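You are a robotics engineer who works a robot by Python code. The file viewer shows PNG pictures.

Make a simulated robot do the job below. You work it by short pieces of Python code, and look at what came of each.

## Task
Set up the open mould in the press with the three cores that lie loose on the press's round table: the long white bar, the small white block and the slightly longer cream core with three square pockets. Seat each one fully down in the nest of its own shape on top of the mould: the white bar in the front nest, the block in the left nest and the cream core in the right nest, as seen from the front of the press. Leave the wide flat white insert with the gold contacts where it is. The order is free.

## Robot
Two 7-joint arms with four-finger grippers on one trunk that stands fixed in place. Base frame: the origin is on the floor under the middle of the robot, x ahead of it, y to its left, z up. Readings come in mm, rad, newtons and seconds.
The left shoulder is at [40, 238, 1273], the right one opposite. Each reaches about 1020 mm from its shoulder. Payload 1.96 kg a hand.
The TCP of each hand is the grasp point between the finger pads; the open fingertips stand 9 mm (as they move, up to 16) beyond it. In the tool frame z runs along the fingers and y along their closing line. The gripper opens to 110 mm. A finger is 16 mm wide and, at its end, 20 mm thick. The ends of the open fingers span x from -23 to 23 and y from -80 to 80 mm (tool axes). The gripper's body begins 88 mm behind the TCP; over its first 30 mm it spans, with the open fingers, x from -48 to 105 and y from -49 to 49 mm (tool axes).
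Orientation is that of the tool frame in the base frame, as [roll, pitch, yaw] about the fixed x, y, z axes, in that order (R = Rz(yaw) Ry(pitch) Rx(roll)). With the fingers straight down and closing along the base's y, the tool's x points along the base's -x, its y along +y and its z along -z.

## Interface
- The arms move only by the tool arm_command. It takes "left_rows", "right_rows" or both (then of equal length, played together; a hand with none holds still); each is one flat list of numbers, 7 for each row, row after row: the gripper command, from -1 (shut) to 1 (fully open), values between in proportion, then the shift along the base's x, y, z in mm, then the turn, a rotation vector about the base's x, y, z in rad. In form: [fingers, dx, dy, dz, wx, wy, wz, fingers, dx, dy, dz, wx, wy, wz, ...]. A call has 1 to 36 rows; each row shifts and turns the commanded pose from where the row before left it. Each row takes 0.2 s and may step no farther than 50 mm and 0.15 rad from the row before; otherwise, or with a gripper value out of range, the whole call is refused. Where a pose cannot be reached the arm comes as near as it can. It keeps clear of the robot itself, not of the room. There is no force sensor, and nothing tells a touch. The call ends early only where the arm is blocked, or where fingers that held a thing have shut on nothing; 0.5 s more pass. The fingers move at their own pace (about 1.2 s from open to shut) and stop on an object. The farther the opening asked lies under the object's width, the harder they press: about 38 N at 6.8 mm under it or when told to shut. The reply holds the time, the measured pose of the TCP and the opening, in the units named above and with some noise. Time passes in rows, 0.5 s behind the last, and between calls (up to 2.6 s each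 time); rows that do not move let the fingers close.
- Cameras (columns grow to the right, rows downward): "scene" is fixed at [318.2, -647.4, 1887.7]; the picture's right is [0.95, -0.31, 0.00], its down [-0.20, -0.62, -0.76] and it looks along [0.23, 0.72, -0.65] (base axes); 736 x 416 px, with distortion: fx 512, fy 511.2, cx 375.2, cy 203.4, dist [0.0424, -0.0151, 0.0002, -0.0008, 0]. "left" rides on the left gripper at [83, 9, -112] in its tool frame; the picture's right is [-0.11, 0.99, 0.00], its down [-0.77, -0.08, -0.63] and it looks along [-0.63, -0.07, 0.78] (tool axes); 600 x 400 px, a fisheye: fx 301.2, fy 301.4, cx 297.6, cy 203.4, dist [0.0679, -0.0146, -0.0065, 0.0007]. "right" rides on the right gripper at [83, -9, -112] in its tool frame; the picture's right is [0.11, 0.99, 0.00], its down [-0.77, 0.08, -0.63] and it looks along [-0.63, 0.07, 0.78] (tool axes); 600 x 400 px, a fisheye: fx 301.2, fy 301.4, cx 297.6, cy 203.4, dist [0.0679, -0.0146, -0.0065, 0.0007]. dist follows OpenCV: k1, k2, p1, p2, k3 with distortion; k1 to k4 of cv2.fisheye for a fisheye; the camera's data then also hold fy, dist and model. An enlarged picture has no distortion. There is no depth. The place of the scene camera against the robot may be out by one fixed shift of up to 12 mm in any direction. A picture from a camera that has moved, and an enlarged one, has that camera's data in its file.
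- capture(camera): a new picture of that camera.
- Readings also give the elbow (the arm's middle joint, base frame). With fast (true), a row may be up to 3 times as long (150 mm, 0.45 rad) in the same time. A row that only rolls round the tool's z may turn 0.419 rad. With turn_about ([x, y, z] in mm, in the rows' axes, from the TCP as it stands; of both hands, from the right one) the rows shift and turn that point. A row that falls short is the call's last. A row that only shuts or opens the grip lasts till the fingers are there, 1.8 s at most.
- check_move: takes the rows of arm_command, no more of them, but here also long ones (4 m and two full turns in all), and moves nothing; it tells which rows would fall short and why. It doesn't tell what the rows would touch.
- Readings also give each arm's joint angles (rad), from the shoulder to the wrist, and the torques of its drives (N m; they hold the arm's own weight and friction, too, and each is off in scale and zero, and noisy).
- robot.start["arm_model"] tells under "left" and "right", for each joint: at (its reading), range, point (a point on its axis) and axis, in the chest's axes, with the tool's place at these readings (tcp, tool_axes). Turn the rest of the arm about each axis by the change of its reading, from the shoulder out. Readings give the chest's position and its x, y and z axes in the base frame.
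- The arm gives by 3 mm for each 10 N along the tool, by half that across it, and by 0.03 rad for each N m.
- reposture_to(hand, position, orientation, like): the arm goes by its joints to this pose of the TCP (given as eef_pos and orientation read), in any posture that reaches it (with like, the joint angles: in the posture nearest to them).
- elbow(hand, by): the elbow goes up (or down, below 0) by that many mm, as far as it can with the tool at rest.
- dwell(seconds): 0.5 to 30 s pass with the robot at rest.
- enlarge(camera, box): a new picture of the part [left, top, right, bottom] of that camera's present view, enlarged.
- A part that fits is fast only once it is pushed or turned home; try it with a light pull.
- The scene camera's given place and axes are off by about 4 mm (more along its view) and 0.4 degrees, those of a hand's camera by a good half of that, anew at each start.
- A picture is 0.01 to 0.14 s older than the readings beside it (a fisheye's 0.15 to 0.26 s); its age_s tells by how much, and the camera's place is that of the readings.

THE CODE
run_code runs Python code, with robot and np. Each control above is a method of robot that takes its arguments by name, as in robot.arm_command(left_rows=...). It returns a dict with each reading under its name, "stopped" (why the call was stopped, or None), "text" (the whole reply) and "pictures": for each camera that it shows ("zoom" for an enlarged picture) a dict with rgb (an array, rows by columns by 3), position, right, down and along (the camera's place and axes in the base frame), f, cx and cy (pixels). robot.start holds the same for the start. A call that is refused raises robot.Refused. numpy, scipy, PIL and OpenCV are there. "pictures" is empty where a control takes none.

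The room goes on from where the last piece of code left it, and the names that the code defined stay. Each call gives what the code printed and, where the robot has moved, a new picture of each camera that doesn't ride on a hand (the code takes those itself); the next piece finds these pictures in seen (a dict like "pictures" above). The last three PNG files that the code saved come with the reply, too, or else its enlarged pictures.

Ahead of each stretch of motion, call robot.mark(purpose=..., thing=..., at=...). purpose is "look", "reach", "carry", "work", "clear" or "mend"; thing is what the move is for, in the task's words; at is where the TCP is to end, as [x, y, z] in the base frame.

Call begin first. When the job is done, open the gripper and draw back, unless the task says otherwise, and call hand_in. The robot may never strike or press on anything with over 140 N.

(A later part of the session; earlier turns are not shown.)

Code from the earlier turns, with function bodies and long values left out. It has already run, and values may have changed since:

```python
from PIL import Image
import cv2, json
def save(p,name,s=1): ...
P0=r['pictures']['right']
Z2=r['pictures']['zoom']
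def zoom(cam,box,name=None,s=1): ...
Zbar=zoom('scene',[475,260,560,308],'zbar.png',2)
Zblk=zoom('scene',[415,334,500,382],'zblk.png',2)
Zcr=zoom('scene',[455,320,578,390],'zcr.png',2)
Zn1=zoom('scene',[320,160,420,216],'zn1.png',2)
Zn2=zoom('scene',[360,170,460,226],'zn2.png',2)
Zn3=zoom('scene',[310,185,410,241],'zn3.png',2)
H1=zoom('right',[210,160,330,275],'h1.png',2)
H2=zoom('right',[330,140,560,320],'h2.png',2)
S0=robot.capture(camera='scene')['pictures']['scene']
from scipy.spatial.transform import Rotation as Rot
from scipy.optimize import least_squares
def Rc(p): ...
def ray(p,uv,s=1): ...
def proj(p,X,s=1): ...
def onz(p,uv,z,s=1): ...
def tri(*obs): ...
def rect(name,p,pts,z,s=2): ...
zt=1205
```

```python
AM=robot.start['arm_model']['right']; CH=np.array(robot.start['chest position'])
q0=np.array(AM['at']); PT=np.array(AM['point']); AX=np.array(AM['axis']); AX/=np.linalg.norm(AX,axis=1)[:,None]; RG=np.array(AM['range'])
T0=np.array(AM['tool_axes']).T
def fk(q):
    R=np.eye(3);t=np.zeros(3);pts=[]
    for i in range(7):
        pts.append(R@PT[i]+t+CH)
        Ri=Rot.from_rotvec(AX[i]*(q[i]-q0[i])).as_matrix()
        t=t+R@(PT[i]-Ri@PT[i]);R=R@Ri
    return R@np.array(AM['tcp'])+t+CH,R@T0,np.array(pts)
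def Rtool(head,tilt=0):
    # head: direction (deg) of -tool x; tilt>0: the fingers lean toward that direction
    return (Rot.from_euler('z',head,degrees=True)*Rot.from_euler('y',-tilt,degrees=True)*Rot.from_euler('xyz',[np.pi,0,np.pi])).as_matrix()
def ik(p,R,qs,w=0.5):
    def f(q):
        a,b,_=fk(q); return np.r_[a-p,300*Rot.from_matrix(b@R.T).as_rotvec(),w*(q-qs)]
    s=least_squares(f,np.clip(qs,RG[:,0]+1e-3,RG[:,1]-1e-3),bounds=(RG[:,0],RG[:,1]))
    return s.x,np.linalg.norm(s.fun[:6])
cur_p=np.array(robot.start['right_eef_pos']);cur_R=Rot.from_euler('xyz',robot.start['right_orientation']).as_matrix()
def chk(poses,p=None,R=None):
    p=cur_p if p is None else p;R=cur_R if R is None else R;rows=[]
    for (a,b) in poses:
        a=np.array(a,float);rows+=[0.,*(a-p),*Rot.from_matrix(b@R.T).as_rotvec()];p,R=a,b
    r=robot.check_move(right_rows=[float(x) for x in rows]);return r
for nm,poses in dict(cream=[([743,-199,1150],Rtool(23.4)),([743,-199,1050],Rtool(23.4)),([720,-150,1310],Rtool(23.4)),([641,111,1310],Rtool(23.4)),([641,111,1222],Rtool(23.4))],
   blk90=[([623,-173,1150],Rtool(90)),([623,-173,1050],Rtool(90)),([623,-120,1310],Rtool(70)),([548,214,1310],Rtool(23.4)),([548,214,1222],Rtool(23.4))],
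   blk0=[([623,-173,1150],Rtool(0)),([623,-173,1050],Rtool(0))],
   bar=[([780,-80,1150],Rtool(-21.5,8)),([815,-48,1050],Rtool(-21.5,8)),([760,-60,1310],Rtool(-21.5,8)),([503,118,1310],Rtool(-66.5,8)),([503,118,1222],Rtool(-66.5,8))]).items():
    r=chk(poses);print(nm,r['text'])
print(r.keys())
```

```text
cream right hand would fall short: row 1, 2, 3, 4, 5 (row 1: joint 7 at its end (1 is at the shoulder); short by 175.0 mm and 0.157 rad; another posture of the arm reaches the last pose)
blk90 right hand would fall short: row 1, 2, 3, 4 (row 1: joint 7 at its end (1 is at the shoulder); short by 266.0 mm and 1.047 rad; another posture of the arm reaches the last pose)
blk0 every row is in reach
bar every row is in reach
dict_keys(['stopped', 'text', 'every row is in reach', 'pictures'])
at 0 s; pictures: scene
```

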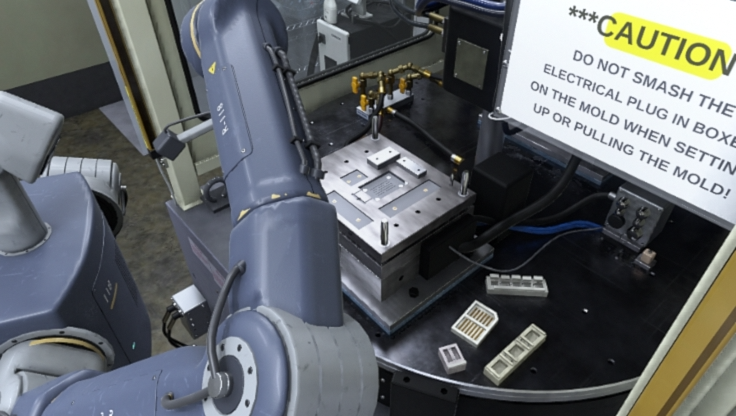

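```python
for tilt in (0,3,5,8,10):
  for off in (0,15):
    g=np.array([827.4,-53.2,1050])-off*np.array([np.cos(np.radians(-21.5)),np.sin(np.radians(-21.5)),0])
    r=chk([([760,-60,1200],Rtool(-21.5,tilt)),(g+[0,0,60],Rtool(-21.5,tilt)),(g,Rtool(-21.5,tilt))])
    print(tilt,off,r['text'])
seq=[([560,-117,1340],Rtool(-10,3)),([790,-60,1170],Rtool(-21.5,8)),([820,-50,1050],Rtool(-21.5,8)),([760,-60,1310],Rtool(-21.5,8)),([503,118,1310],Rtool(-66.5,8)),([503,118,1222],Rtool(-66.5,8)),([503,118,1310],Rtool(-66.5,8)),
 ([600,-140,1310],Rtool(-90)),([623,-173,1050],Rtool(-90)),([610,-140,1310],Rtool(-100)),([548,214,1310],Rtool(-156.5)),([548,214,1222],Rtool(-156.5)),([548,214,1310],Rtool(-156.5)),
 ([720,-150,1310],Rtool(-156.5)),([743,-199,1050],Rtool(-156.5)),([720,-150,1310],Rtool(-156.5)),([641,111,1310],Rtool(-156.5)),([641,111,1222],Rtool(-156.5))]
print(chk(seq[:15])['text']); print(chk(seq[:2]+seq[7:])['text'])
q=q0.copy();pp,RR=cur_p,cur_R;Q=[]
for p,R in seq:
    p=np.array(p,float);rv=Rot.from_matrix(R@RR.T).as_rotvec()
    for s in np.linspace(0.1,1,10):
        q,e=ik(pp+(p-pp)*s,Rot.from_rotvec(rv*s).as_matrix()@RR,q)
    pp,RR=p,R;Q.append(q);print(p,q,round(e,1),'elbow',fk(q)[2][3])
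im=cv2.resize(S0['rgb'].astype(np.uint8),None,fx=2,fy=2)
for i,c in zip((1,2,3,5,14,17),[(255,0,0),(0,255,0),(0,0,255),(255,255,0),(255,0,255),(0,255,255)]):
    a,b,pts=fk(Q[i]);uv=proj(S0,np.vstack([pts[1:],a]),2).astype(np.int32);cv2.polylines(im,[uv],False,c,2)
Image.fromarray(im).save('arm.png')
H3=zoom('right',[240,290,400,400],'h3.png',2)
Zs=zoom('scene',[420,0,736,300],'zs.png',2)
for z in (1300,1350,1400,1450,1500): print(z,onz(S0,(995,238),z,2),onz(S0,(1450,455),z,2))
```

```text
0 0 right hand would fall short: row 2, 3 (row 2: joint 7 at its end (1 is at the shoulder); short by 44.0 mm and 0.0 rad; no clear posture reaches the last pose from here; it does with the tool turned by [0.209, -0.489, 0.0] rad about the base axes)
0 15 right hand would fall short: row 2, 3 (row 2: joint 7 at its end (1 is at the shoulder); short by 21.0 mm and 0.0 rad; no clear posture reaches the last pose from here; it does with the tool turned by [0.209, -0.489, 0.0] rad about the base axes)
3 0 right hand would fall short: row 2, 3 (row 2: joint 7 at its end (1 is at the shoulder); short by 19.0 mm and 0.0 rad; no clear posture reaches the last pose from here; it does with the tool turned by [0.209, -0.489, 0.017] rad about the base axes)
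3 15 every row is in reach
5 0 right hand would fall short: row 2, 3 (row 2: joint 7 at its end (1 is at the shoulder); short by 9.0 mm and 0.0 rad; no clear posture reaches the last pose from here; it does with the tool turned by [0.209, -0.471, 0.035] rad about the base axes)
5 15 every row is in reach
8 0 every row is in reach
8 15 every row is in reach
10 0 every row is in reach
10 15 every row is in reach
every row is in reach
every row is in reach
[ 560. -117. 1340.] [ 2.12  0.47 -1.61  1.6  -1.88  2.18 -2.58] 0.0 elbow [ 389.19 -410.38 1487.01]
[ 790.  -60. 1170.] [ 1.79  0.08 -1.74  0.77 -2.04  1.9  -2.7 ] 0.0 elbow [ 474.19 -238.79 1366.61]
[ 820.  -50. 1050.] [ 1.61 -0.03 -1.73  0.53 -2.06  1.73 -2.73] 0.0 elbow [ 481.4  -191.4  1285.99]
[ 760.  -60. 1310.] [ 2.    0.05 -1.78  0.7  -2.    2.11 -2.86] 0.0 elbow [ 446.88 -225.78 1450.94]
[ 503.  118. 1310.] [ 2.02 -0.04 -1.46  1.4  -2.07  2.34 -1.37] 0.0 elbow [ 435.12 -187.04 1469.58]
[ 503.  118. 1222.] [ 1.86 -0.03 -1.47  1.53 -2.15  2.26 -1.22] 0.0 elbow [ 461.97 -194.08 1404.61]
[ 503.  118. 1310.] [ 2.02 -0.04 -1.46  1.4  -2.07  2.34 -1.37] 0.0 elbow [ 435.15 -187.04 1469.54]
[ 600. -140. 1310.] [ 1.97  0.48 -1.5   1.49 -2.1   2.34 -1.37] 0.0 elbow [ 415.61 -412.47 1433.88]
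[ 623. -173. 1050.] [ 1.52  0.59 -1.49  1.65 -2.26  2.   -1.17] 0.0 elbow [ 426.62 -456.01 1258.48]
[ 610. -140. 1310.] [ 1.96  0.46 -1.49  1.45 -2.13  2.36 -1.23] 0.0 elbow [ 419.28 -406.98 1431.08]
[ 548.  214. 1310.] [ 1.9  -0.27 -1.28  0.96 -2.37  2.47 -0.06] 0.0 elbow [ 432.1   -88.12 1418.11]
[ 548.  214. 1222.] [ 1.72 -0.24 -1.27  1.12 -2.44  2.38  0.08] 0.0 elbow [ 456.23 -102.59 1347.91]
[ 548.  214. 1310.] [ 1.9  -0.27 -1.28  0.96 -2.37  2.47 -0.06] 0.0 elbow [ 432.1   -88.11 1418.08]
[ 720. -150. 1310.] [ 1.92  0.28 -1.51  0.92 -2.32  2.43 -0.66] 0.0 elbow [ 447.95 -328.86 1423.66]
[ 743. -199. 1050.] [ 1.49  0.42 -1.38  1.12 -2.41  2.07 -0.43] 0.0 elbow [ 456.75 -388.76 1245.03]
[ 720. -150. 1310.] [ 1.92  0.28 -1.51  0.92 -2.32  2.43 -0.66] 0.0 elbow [ 447.91 -328.87 1423.75]
[ 641.  111. 1310.] [ 1.91 -0.12 -1.38  0.86 -2.35  2.44 -0.31] 0.0 elbow [ 449.26 -151.62 1422.49]
[ 641.  111. 1222.] [ 1.74 -0.07 -1.34  1.04 -2.41  2.34 -0.15] 0.0 elbow [ 471.84 -174.31 1354.89]
1300 [ 873.47  199.73 1300.  ] [1062.84 -226.75 1300.  ]
1350 [ 826.23  127.66 1350.  ] [ 999.49 -262.54 1350.  ]
1400 [ 778.99   55.59 1400.  ] [ 936.14 -298.33 1400.  ]
1450 [ 731.75  -16.48 1450.  ] [ 872.78 -334.11 1450.  ]
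1500 [ 684.51  -88.56 1500.  ] [ 809.43 -369.9  1500.  ]
at 0 s; pictures: scene, arm.png, h3.png, zs.png
```

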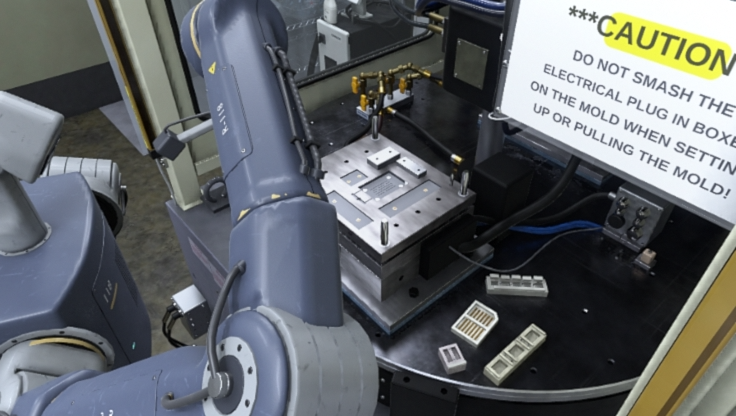

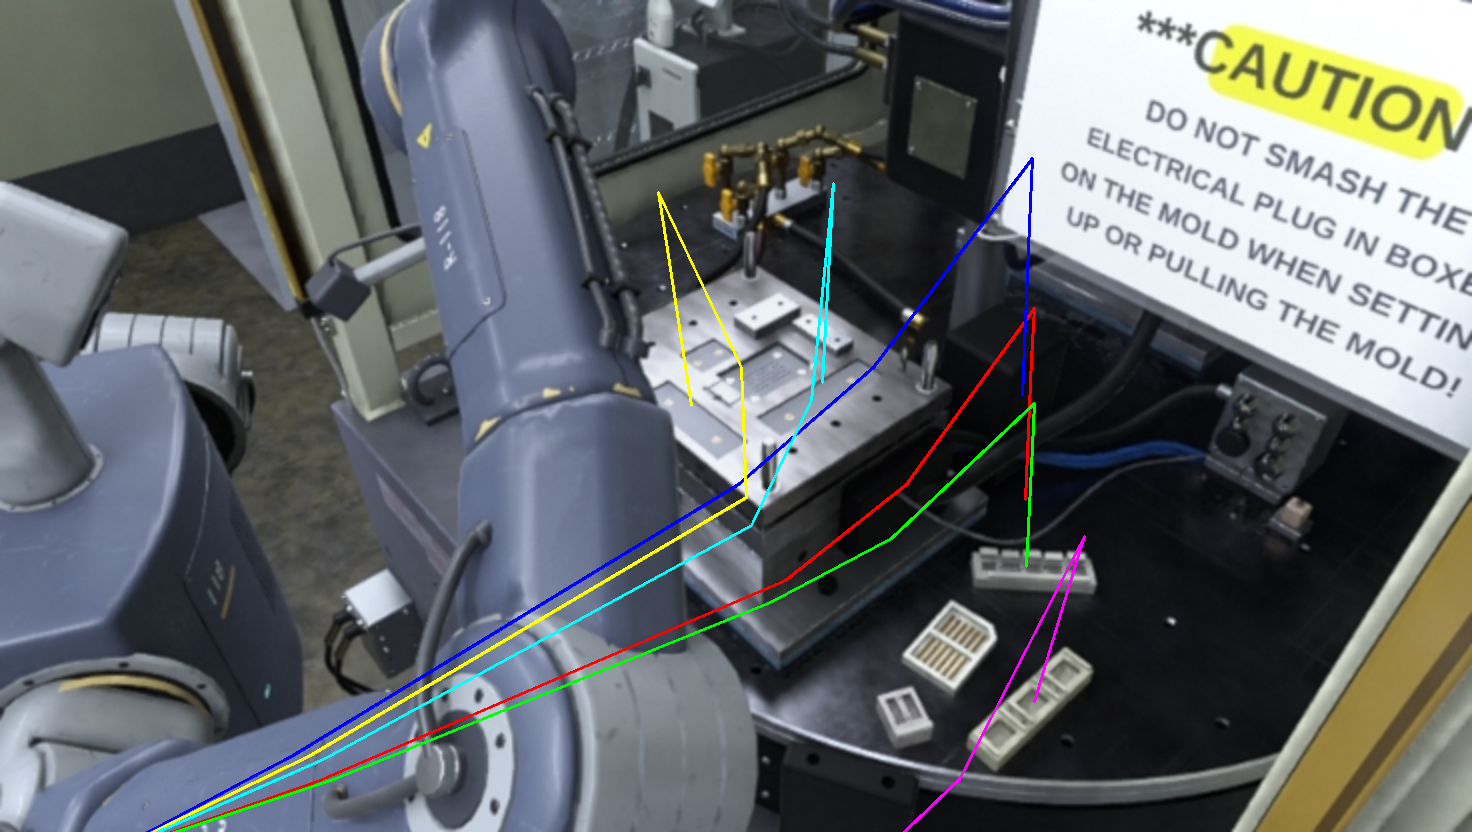

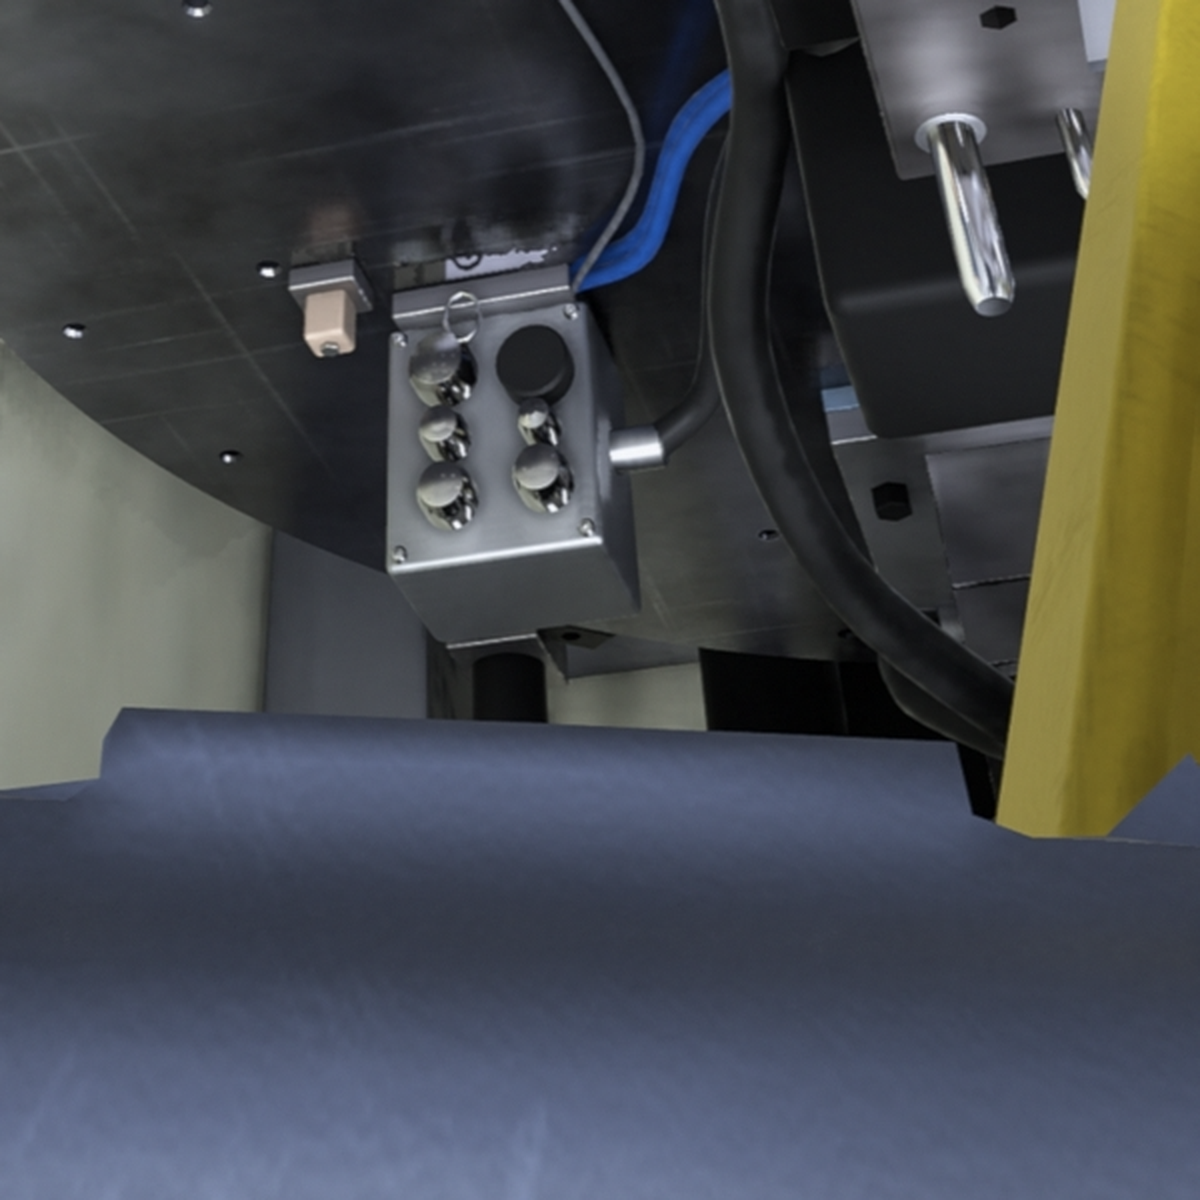

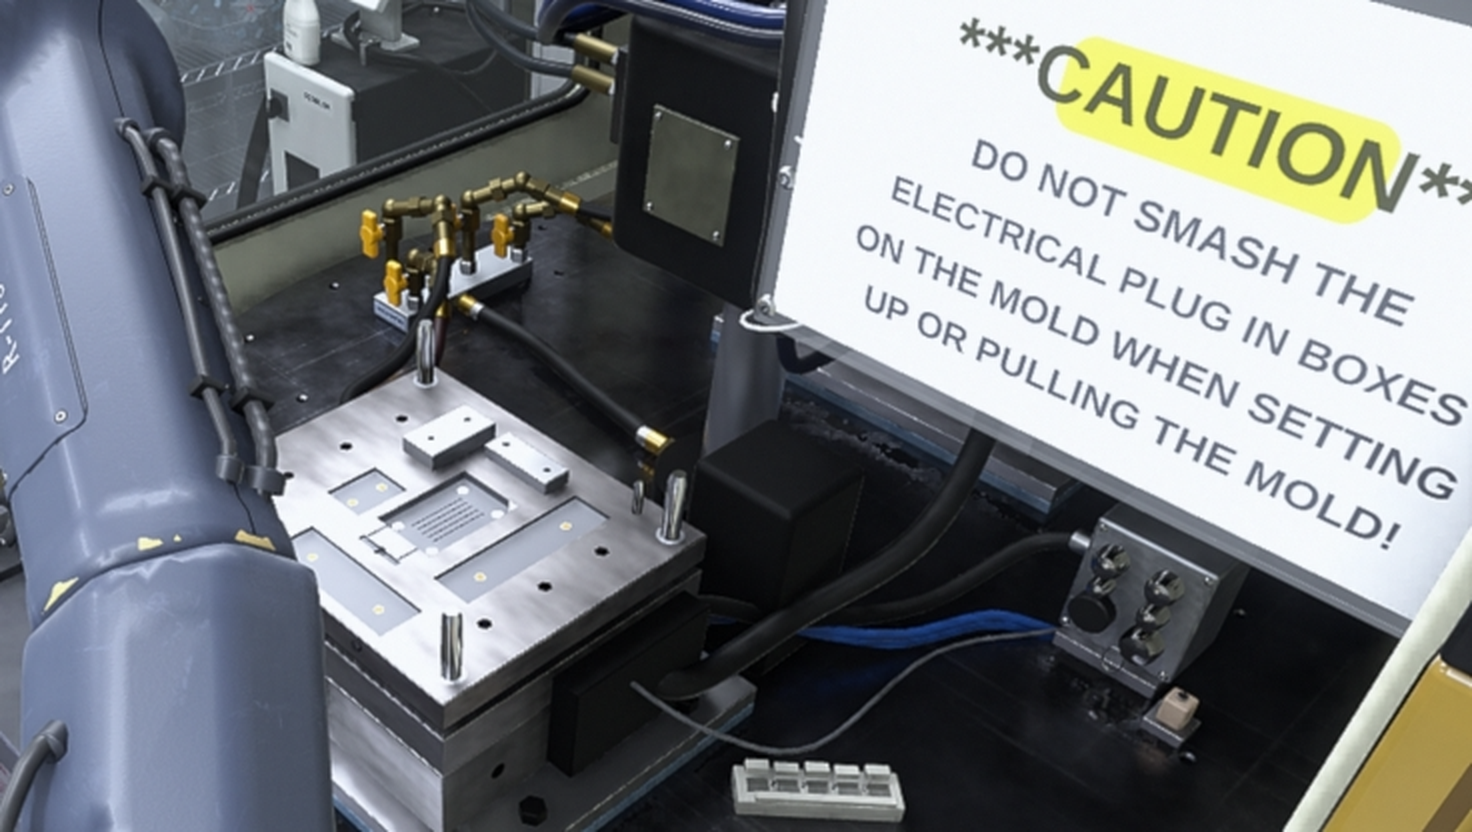

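```python
H4=zoom('right',[270,180,400,330],'h4.png',2)
Zc=zoom('scene',[400,150,640,300],'zc.png',2)
# table rim
pts=np.array([onz(S0,q,1028,2) for q in [(770,716),(850,747),(950,769),(1050,778),(1150,775),(1260,757)]]+[onz(P0,q,1028,2) for q in [(420,500),(440,410),(520,285),(700,170),(900,135),(1100,200),(1170,320)]])
f=lambda c:np.linalg.norm(pts[:,:2]-c[:2],axis=1)-c[2]
s=least_squares(f,[900,200,600]);print(s.x,s.fun)
print(proj(S0,[[*s.x[:2],z] for z in (1028,1150,1200,1250,1300,1400)],2))
```

```text
[915.66 292.   587.77] [-3.75 -2.04 -2.71 -2.59 -0.6   5.18 -1.05 -2.28  5.87  5.44 -0.16 -1.03 -0.28]
[[ 958.61  374.67]
 [ 971.37  299.39]
 [ 977.1   265.77]
 [ 983.15  230.35]
 [ 989.55  192.95]
 [1003.56  111.51]]
at 0 s; pictures: h4.png, zc.png
```

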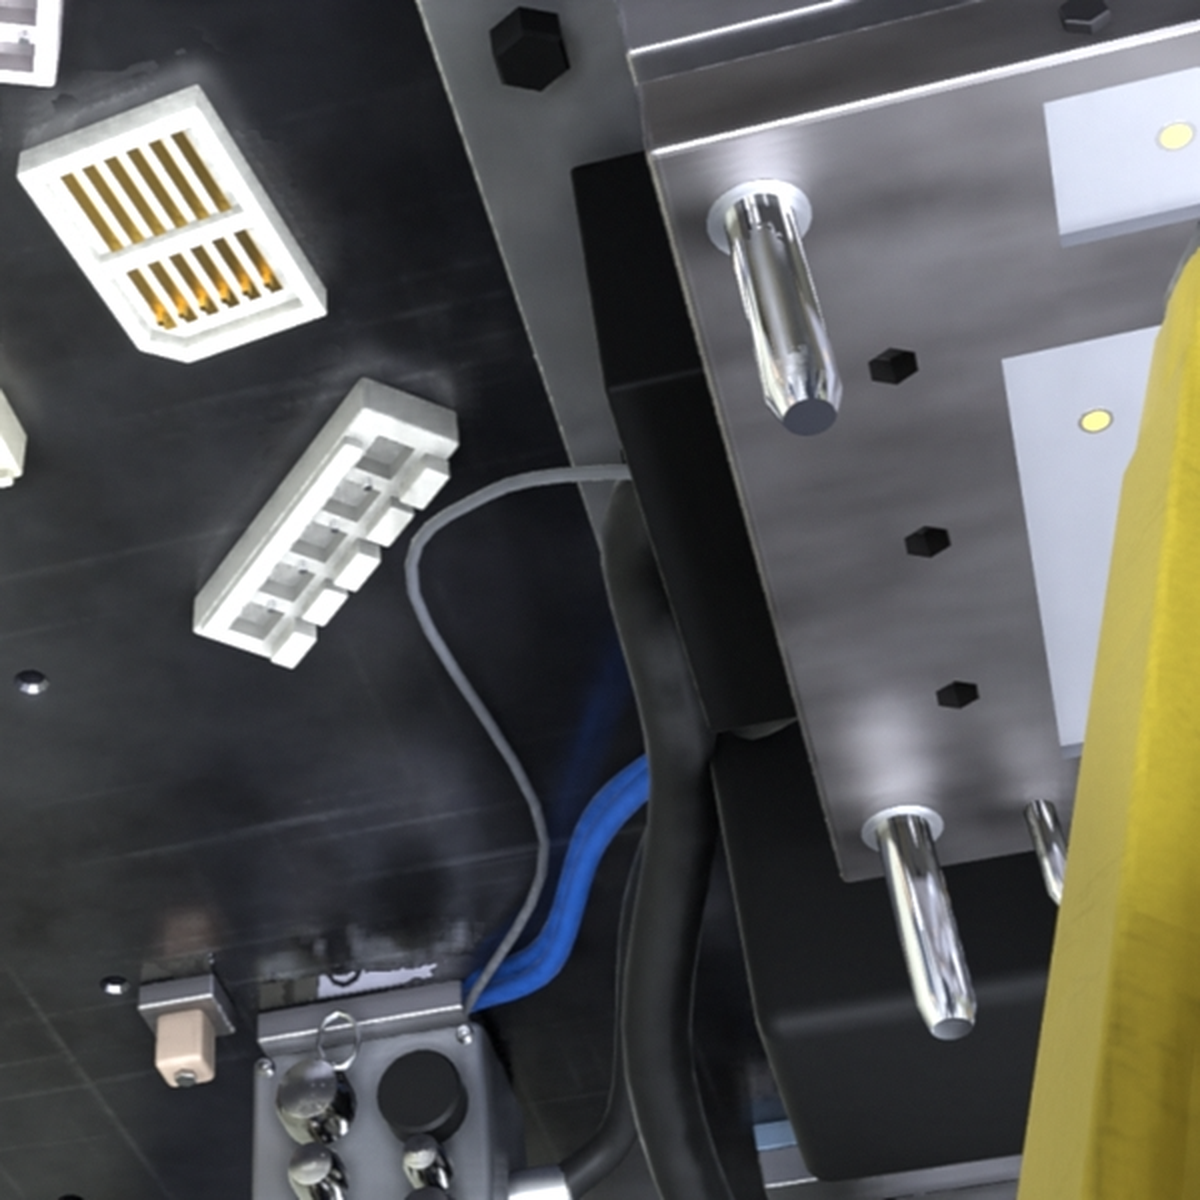

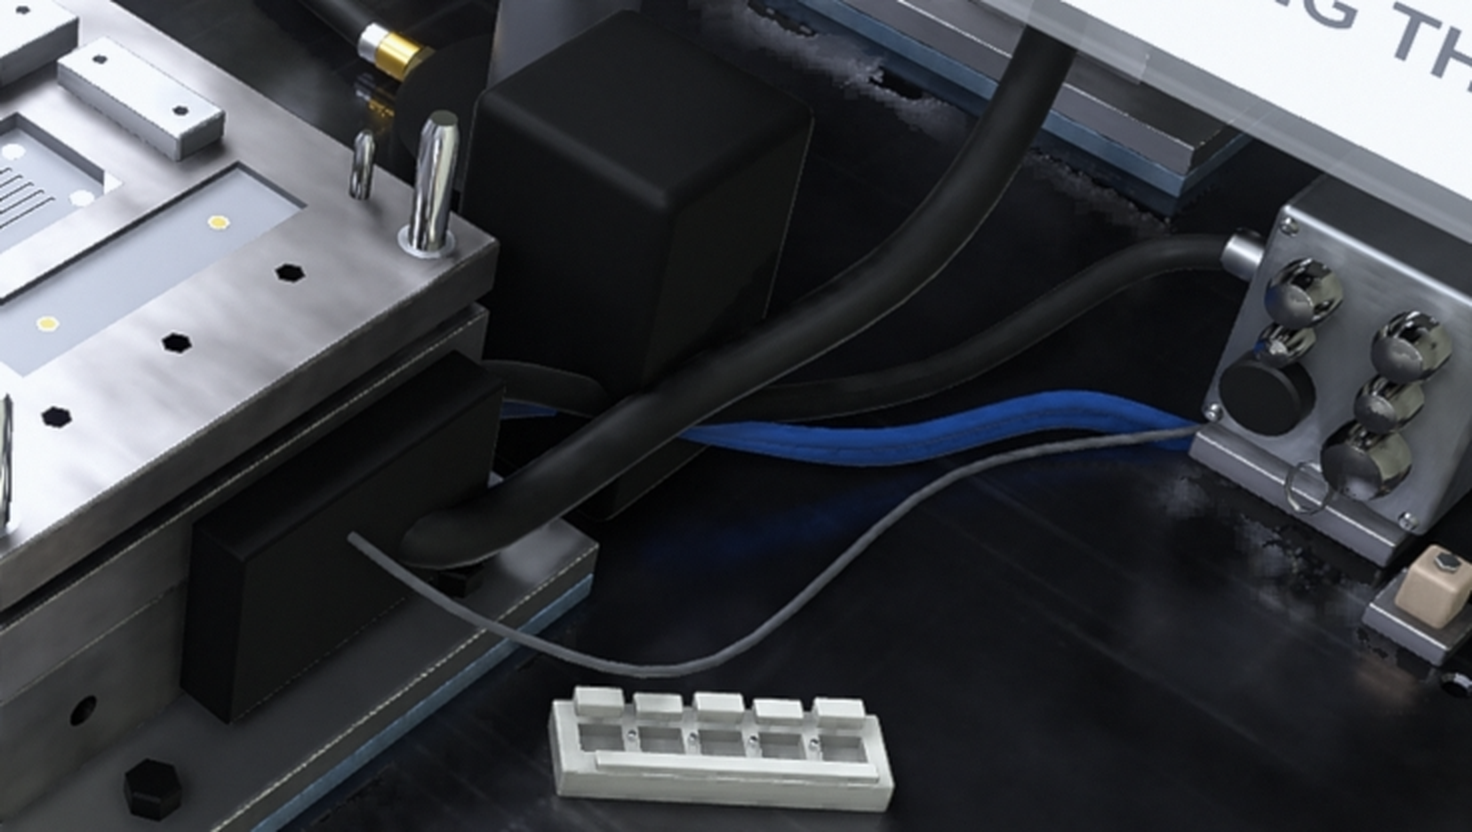

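```python
def dense(pl,n=20):
    pl=np.array(pl,float);return np.vstack([np.linspace(pl[i],pl[i+1],n,endpoint=False) for i in range(len(pl)-1)])
def sgap(o1,o2):
    a,d=ray(*o1);b,e=ray(*o2);n=np.cross(d,e);return (b-a)@n/np.linalg.norm(n)
print(sgap((Zbar,(446,386),2),(H1,(976,858),2)))
g0=sgap((Zbar,(446,386),2),(H1,(976,858),2))
def curve(pa,A,pb,B):
    D=dense(B)
    for a in A:
        g=np.array([sgap((pa,a,2),(pb,b,2)) for b in D])-g0
        idx=np.where(g[:-1]*g[1:]<0)[0]
        print(a,[tri((pa,a,2),(pb,D[i],2))[0] for i in idx])
curve(Zc,[(352,538),(410,580),(480,622),(560,652),(650,671),(720,658),(800,600),(900,510),(1000,458),(1190,432)],H4,[(660,474),(630,471),(560,473),(500,487),(450,512),(420,540),(411,575),(420,615),(450,665),(495,735),(530,795),(543,850),(530,910),(500,955),(470,1005)])
print('hose')
curve(Zc,[(440,540),(520,505),(620,430),(750,355),(880,280),(970,190),(1040,60)],H4,[(640,480),(630,540),(655,630),(680,740),(680,850),(660,980),(660,1100),(690,1200)])
print(tri((Zc,(238,560),2),(H4,(608,387),2)))
```

```text
3.8748515426349166
(352, 538) [array([ 692.82,   14.35, 1133.27]), array([ 653.38,  -55.2 , 1212.19])]
(410, 580) [array([ 714.  ,    4.22, 1114.32]), array([ 681.96,  -48.32, 1176.06])]
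(480, 622) [array([ 737.57,  -10.95, 1098.87]), array([ 724.08,  -31.38, 1124.04])]
(560, 652) [array([ 785.48,    2.58, 1052.11]), array([ 766.93,  -23.15, 1084.85])]
(650, 671) [array([864.41,  46.09, 968.18]), array([ 808.13,  -25.3 , 1062.31])]
(720, 658) [array([ 843.53,  -20.39, 1052.8 ])]
(800, 600) [array([ 894.82,    2.79, 1044.92])]
(900, 510) [array([ 967.72,   41.27, 1038.48])]
(1000, 458) [array([1023.19,   52.43, 1042.2 ])]
(1190, 432) []
hose
(440, 540) [array([ 738.03,   26.6 , 1106.05])]
(520, 505) [array([ 779.22,   38.98, 1100.61])]
(620, 430) [array([ 833.27,   59.66, 1106.55])]
(750, 355) [array([ 896.53,   71.42, 1119.54])]
(880, 280) [array([ 953.65,   74.71, 1142.59])]
(970, 190) [array([ 998.4 ,   88.57, 1167.19])]
(1040, 60) []
(array([ 635.82,   -7.67, 1161.21]), [1.85, 1.85])
at 0 s; pictures: none, as the robot has not moved
```

```python
hb=np.array([np.cos(np.radians(-21.5)),np.sin(np.radians(-21.5)),0]);cb=np.array([827.4,-53.2,1050])
pre=[([623,-173,1200],Rtool(-90)),([700,-150,1310],Rtool(-156.5))]
for tilt in (14,17,20,23):
    g=cb+41*hb
    print(tilt,chk(pre+[(g+[-15,0,60],Rtool(-201.5,-tilt)),(g,Rtool(-201.5,-tilt))])['text'])
print(chk(pre+[([700,-100,1310],Rtool(-201.5,-20)),([519,80,1310],Rtool(-246.5,-20)),([519,80,1222],Rtool(-246.5,-20))])['text'])
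L=[robot.capture(camera='right') for i in range(4)]
print(L[0].keys())
for r in L: print(r.get('right_eef_pos'),r.get('right_orientation'),r['pictures']['right']['position'],r.get('time_s'))
from scipy.interpolate import BSpline
cmd_p=np.array([346.8,-117.0,1436.9]);cmd_R=Rtool(0);cmd_w=110.
def G(w): return float(np.clip(2*w/110-1,-1,1))
def plan(ctrl,R1=None,w1=None,vmax=42,rmax=0.13,rwin=(0,1),wwin=(0,1),nmin=2):
    C=np.vstack([cmd_p]+[np.array(c,float) for c in ctrl]);k=min(2,len(C)-1)
    kn=np.r_[np.zeros(k),np.linspace(0,1,len(C)-k+1),np.ones(k)]
    D=BSpline(kn,C,k)(np.linspace(0,1,600));S=np.r_[0,np.cumsum(np.linalg.norm(np.diff(D,axis=0),axis=1))]
    R1=cmd_R if R1 is None else R1;w1=cmd_w if w1 is None else w1
    rv=Rot.from_matrix(R1@cmd_R.T).as_rotvec()
    for n in range(nmin,80):
        t=(np.arange(n)+.5)/n;a=min(.5,3/n);v=np.minimum(1,np.minimum(t,1-t)/a);s=np.cumsum(v)/v.sum()
        P=np.stack([np.interp(s*S[-1],S,D[:,i]) for i in range(3)],1)
        fr=np.clip((s-rwin[0])/(rwin[1]-rwin[0]),0,1);fw=np.clip((s-wwin[0])/(wwin[1]-wwin[0]),0,1)
        dP=np.diff(np.vstack([cmd_p,P]),axis=0);dR=np.diff(np.r_[0,fr])[:,None]*rv
        if np.linalg.norm(dP,axis=1).max()<=vmax and np.linalg.norm(dR,axis=1).max()<=rmax: break
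    rows=np.c_[[G(cmd_w+(w1-cmd_w)*f) for f in fw],dP,dR]
    return dict(rows=rows,P=P,Rs=[Rot.from_rotvec(rv*f).as_matrix()@cmd_R for f in fr],R1=R1,w1=w1)
LOG=[]
def show(r):
    R=Rot.from_euler('xyz',r['right_orientation']).as_matrix()
    print('t',r['time_s'],'stopped',r['stopped'],'pos',r['right_eef_pos'],'err',np.array(r['right_eef_pos'])-cmd_p,'rot err mrad',1000*Rot.from_matrix(R@cmd_R.T).as_rotvec(),'gap',r['right_finger_gap'])
    print('  q',r['right_joint angles'],'tau',r['right_joint torques'],'elbow',r['right_elbow'])
def run(pl):
    global cmd_p,cmd_R,cmd_w,last
    assert len(pl['rows'])<=36
    r=robot.arm_command(right_rows=[float(x) for x in pl['rows'].ravel()])
    cmd_p=pl['P'][-1].copy();cmd_R=pl['R1'];cmd_w=pl['w1'];last=r;LOG.append((cmd_p.copy(),cmd_R,{k:v for k,v in r.items() if k!='pictures'}));show(r)
    if r['stopped']: print(r['text'])
    return r
def test(pl): print(len(pl['rows']),'rows',robot.check_move(right_rows=[float(x) for x in pl['rows'].ravel()])['text'])
pl=plan([[623,-185,1380],[623,-173,1125]],Rtool(-90.3),62,rwin=(0,.9));test(pl);print(pl['P'])
```

```text
14 right hand would fall short: row 4 (row 4: the arm is stretched; short by 29.0 mm and 0.0 rad; no clear posture reaches the last pose from here; it does with the tool turned by [0.192, -0.471, 0.087] rad about the base axes)
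17 every row is in reach
20 every row is in reach
23 every row is in reach
every row is in reach
dict_keys(['stopped', 'text', 'taken', 'pictures'])
None None [ 264.9 -125.3 1549.5] None
None None [ 264.9 -125.3 1549.5] None
None None [ 264.9 -125.3 1549.5] None
None None [ 264.9 -125.3 1549.5] None
17 rows every row is in reach
[[ 352.06 -118.29 1435.79]
 [ 367.77 -122.15 1432.2 ]
 [ 393.74 -128.46 1425.21]
 [ 424.41 -135.83 1415.02]
 [ 454.31 -142.9  1402.58]
 [ 483.12 -149.56 1387.62]
 [ 510.41 -155.71 1369.86]
 [ 535.67 -161.2  1349.13]
 [ 558.32 -165.88 1325.41]
 [ 577.81 -169.62 1298.88]
 [ 593.76 -172.34 1269.97]
 [ 606.03 -174.03 1239.24]
 [ 614.74 -174.76 1207.28]
 [ 620.17 -174.61 1174.59]
 [ 622.46 -173.9  1147.07]
 [ 622.97 -173.25 1130.52]
 [ 623.   -173.   1125.  ]]
at 0 s; pictures: scene
```

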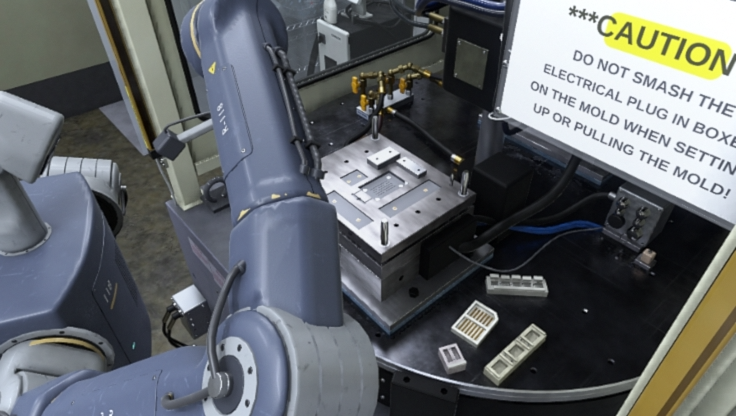

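```python
H5=zoom('right',[335,180,435,280]);H6=zoom('right',[460,140,560,240]);H7=zoom('right',[335,240,435,340]);H8=zoom('right',[450,200,550,300])
Zm1=zoom('scene',[310,110,433,180]);Zm2=zoom('scene',[370,145,493,215]);Zm3=zoom('scene',[335,195,458,265])
Zins=zoom('scene',[420,285,543,355]);Zh=zoom('scene',[520,300,643,380])
robot.mark(purpose='reach',thing='small white block',at=[623,-173,1050])
pl=plan([[623,-185,1380],[623,-173,1110]],Rtool(-90.3),62,rwin=(0,.9))
r=run(pl)
A0=robot.capture(camera='right')['pictures']['right'];save(A0,'a0.png',2);rA=r
print({a:b for a,b in A0.items() if a!='rgb'})
```

```text
t 4.0 stopped None pos [623.4, -174.0, 1110.7] err [ 0.4 -1.   0.7] rot err mrad [ 2.99 -1.61  0.44] gap 62.5
  q [1.669, 0.586, -1.55, 1.635, -2.149, 2.004, -1.176] tau [37.93, -1.58, 15.53, 2.01, 0.2, -0.3, 0.06] elbow [424.3, -457.4, 1308.7]
{'position': array([ 615.4,  -89.9, 1223.3]), 'right': array([0.99, 0.1 , 0.  ]), 'down': array([ 0.08, -0.78,  0.63]), 'along': array([ 0.06, -0.62, -0.78]), 'f': 301.2, 'cx': 297.6, 'cy': 203.4, 'fy': 301.4, 'dist': array([ 0.07, -0.01, -0.01,  0.  ]), 'model': 'fisheye', 'age_s': 0.184}
at 4 s; pictures: scene, a0.png
```

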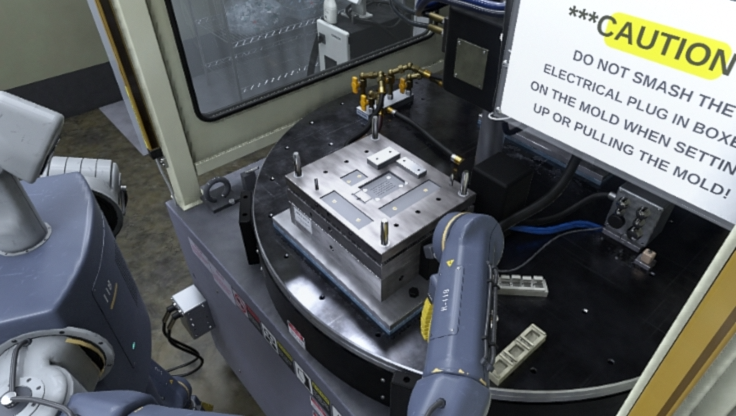

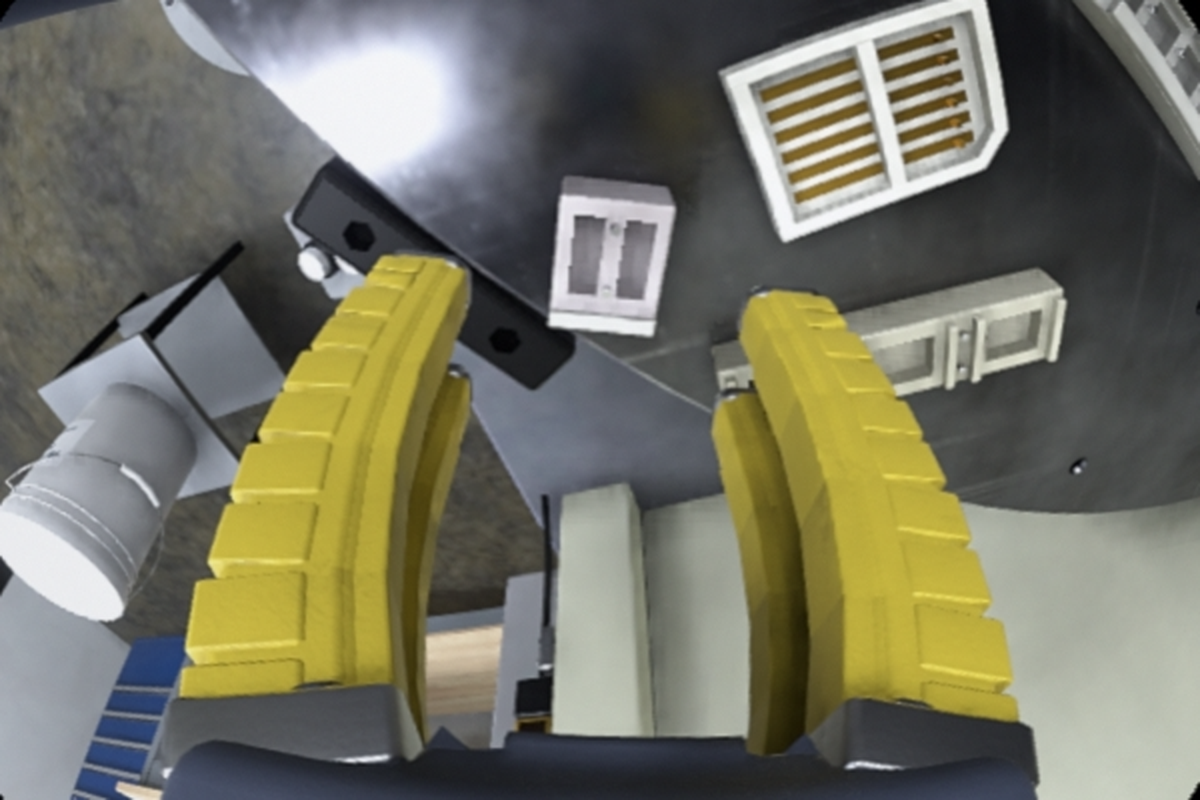

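```python
A1=zoom('right',[255,78,355,178],'a1.png',2)
A2=zoom('right',[350,0,510,140],'a2.png',2)
A3=zoom('right',[420,115,550,245],'a3.png',2)
Zn4=zoom('scene',[300,180,400,236])
Zm4=zoom('scene',[270,140,393,210])
A4=zoom('right',[180,100,420,260])
A5=zoom('right',[510,0,600,100])
```

```text
at 4 s; pictures: a1.png, a2.png, a3.png
```

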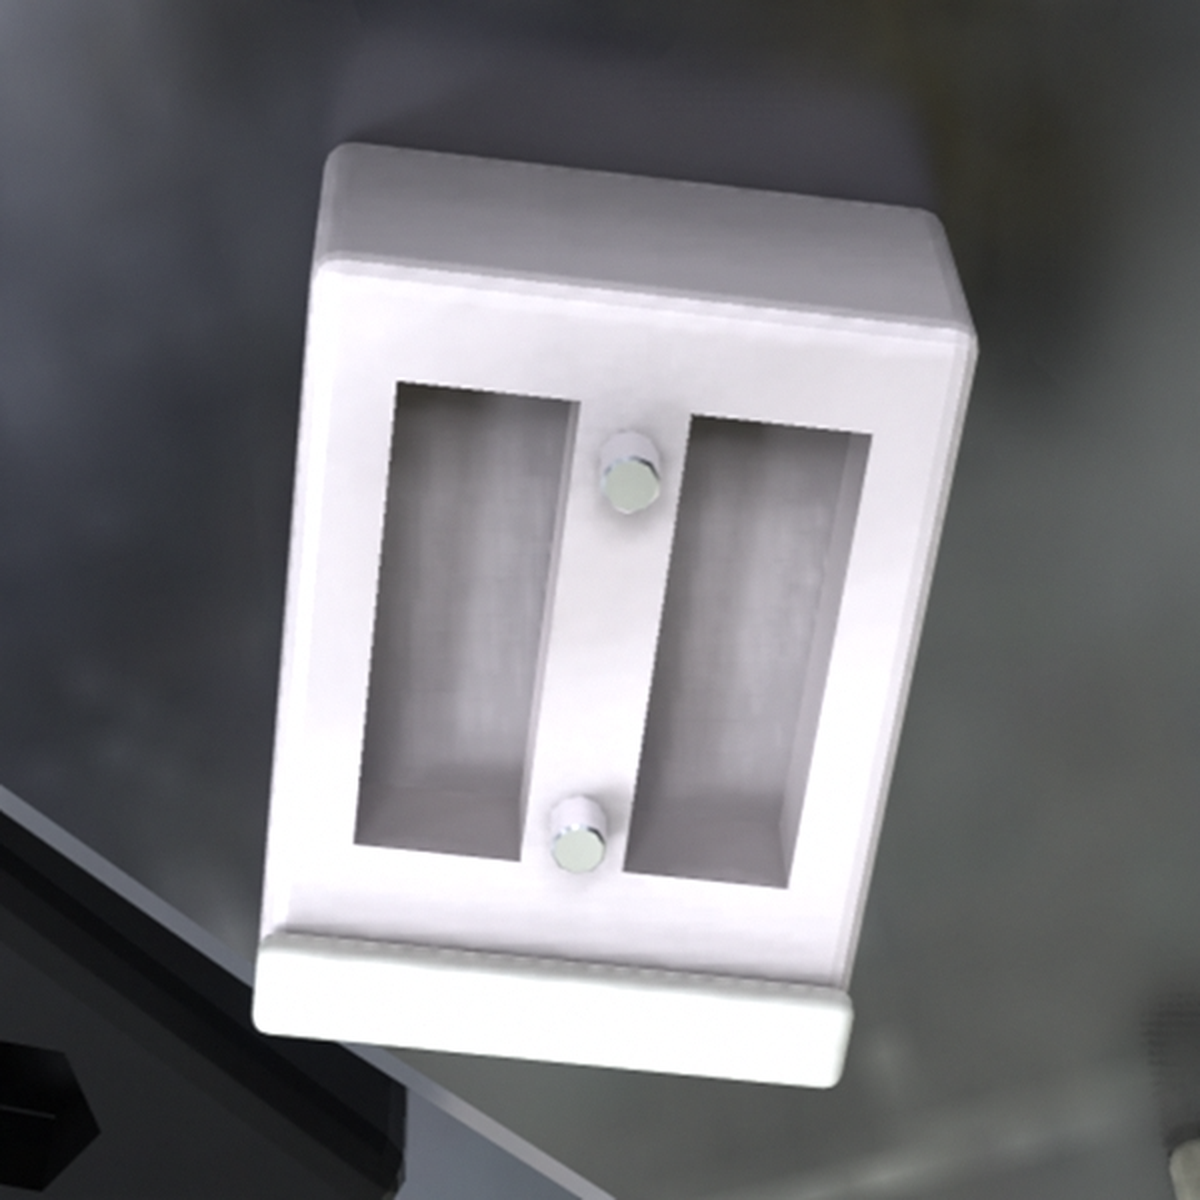

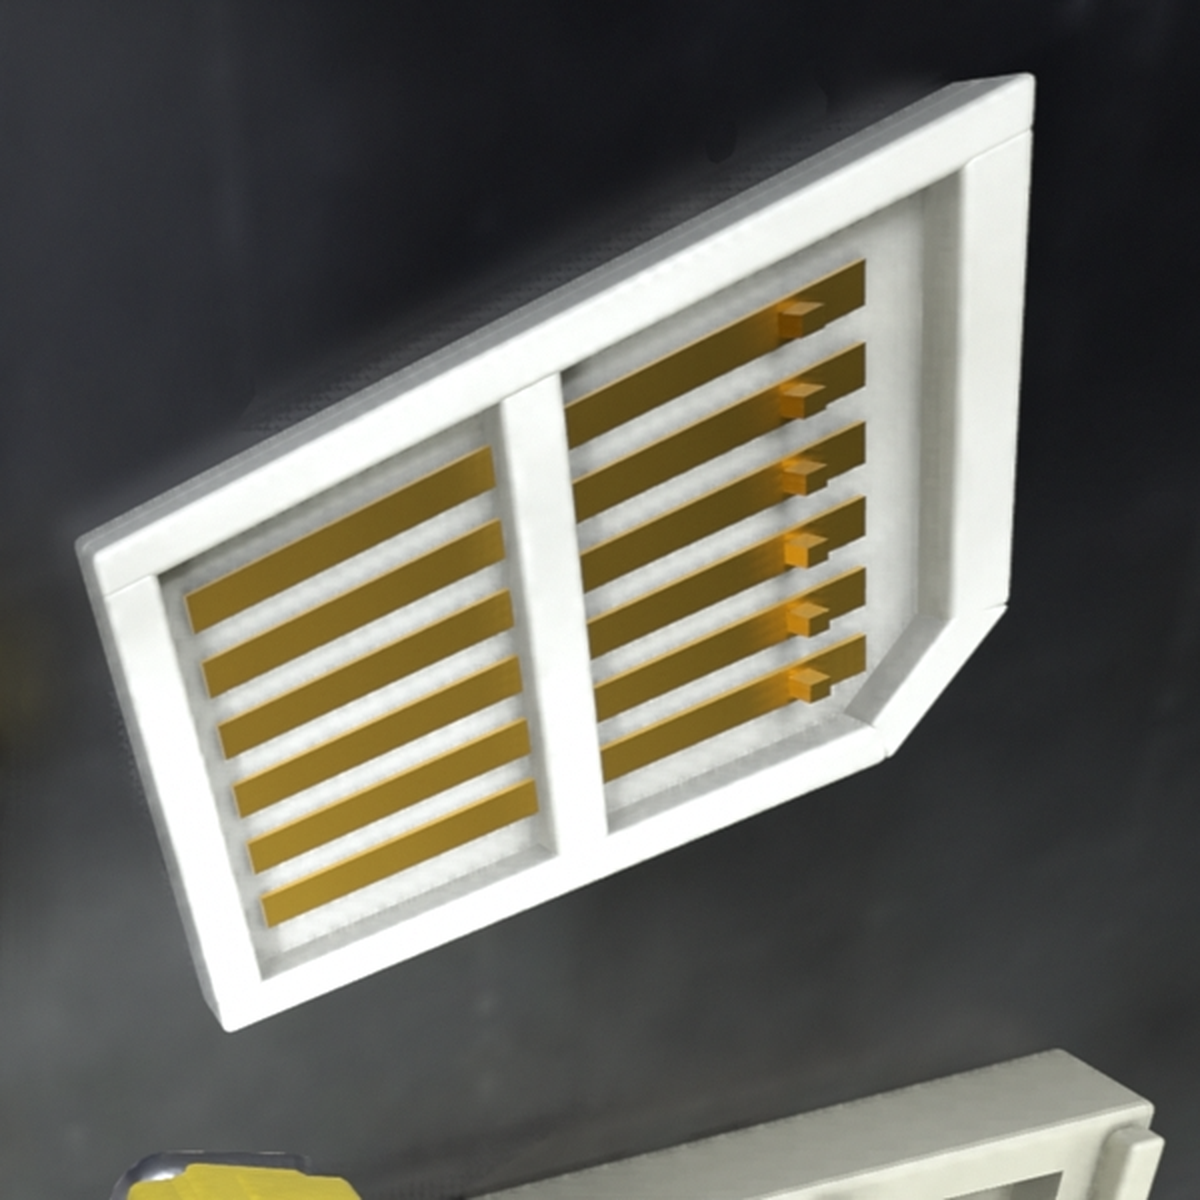

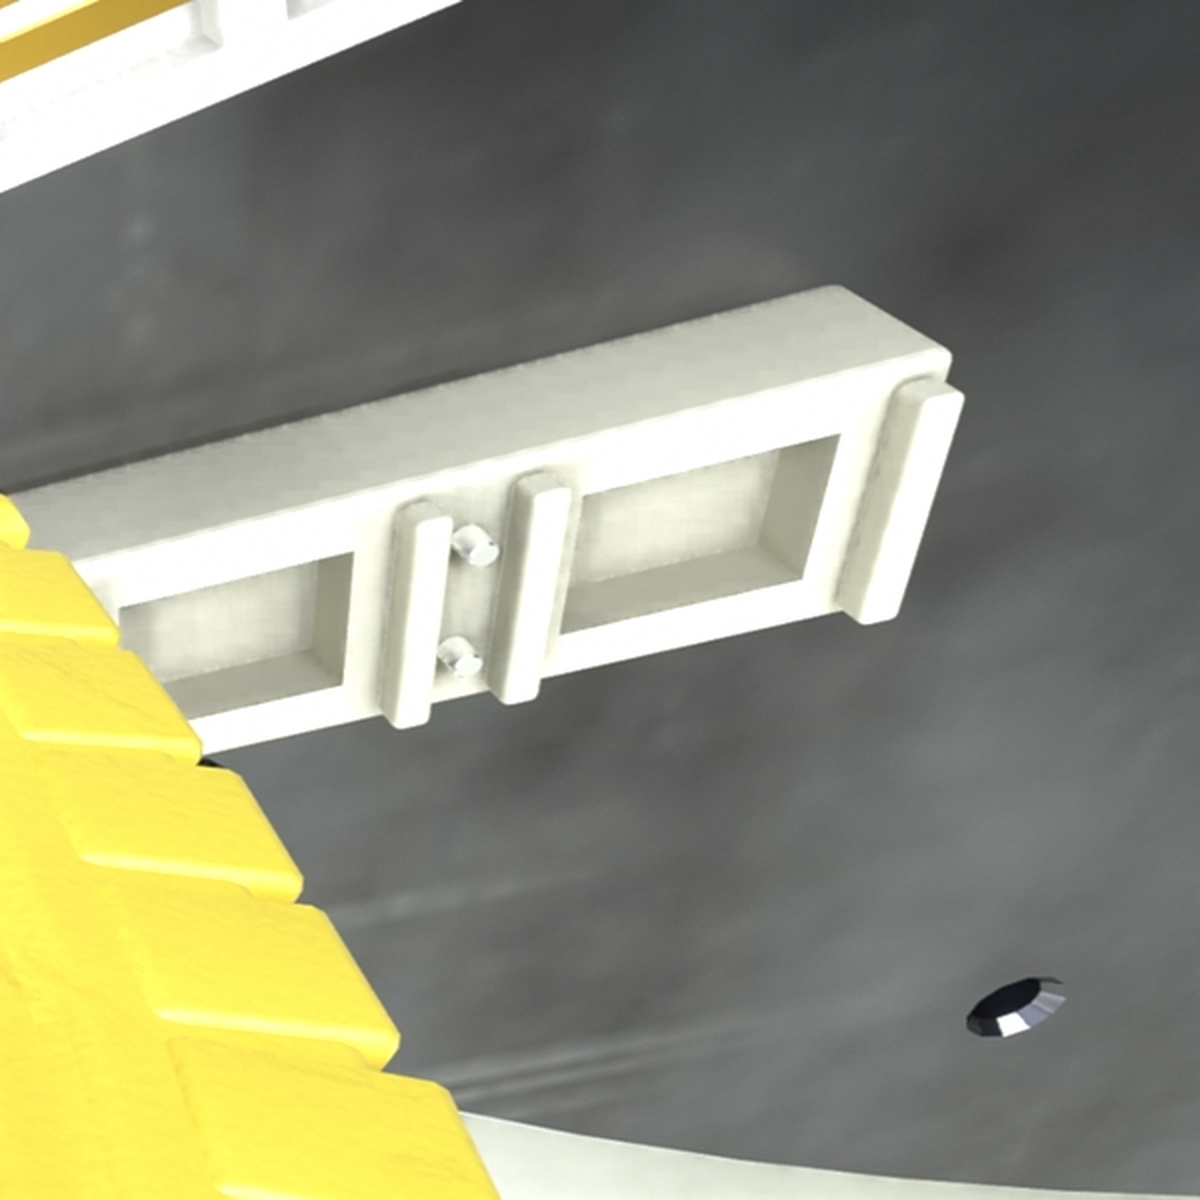

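```python
save(Zins,'zins.png',2);save(Zn4,'zn4.png',2);save(A4,'a4.png',2)
```

```text
at 4 s; pictures: zins.png, zn4.png, a4.png
```

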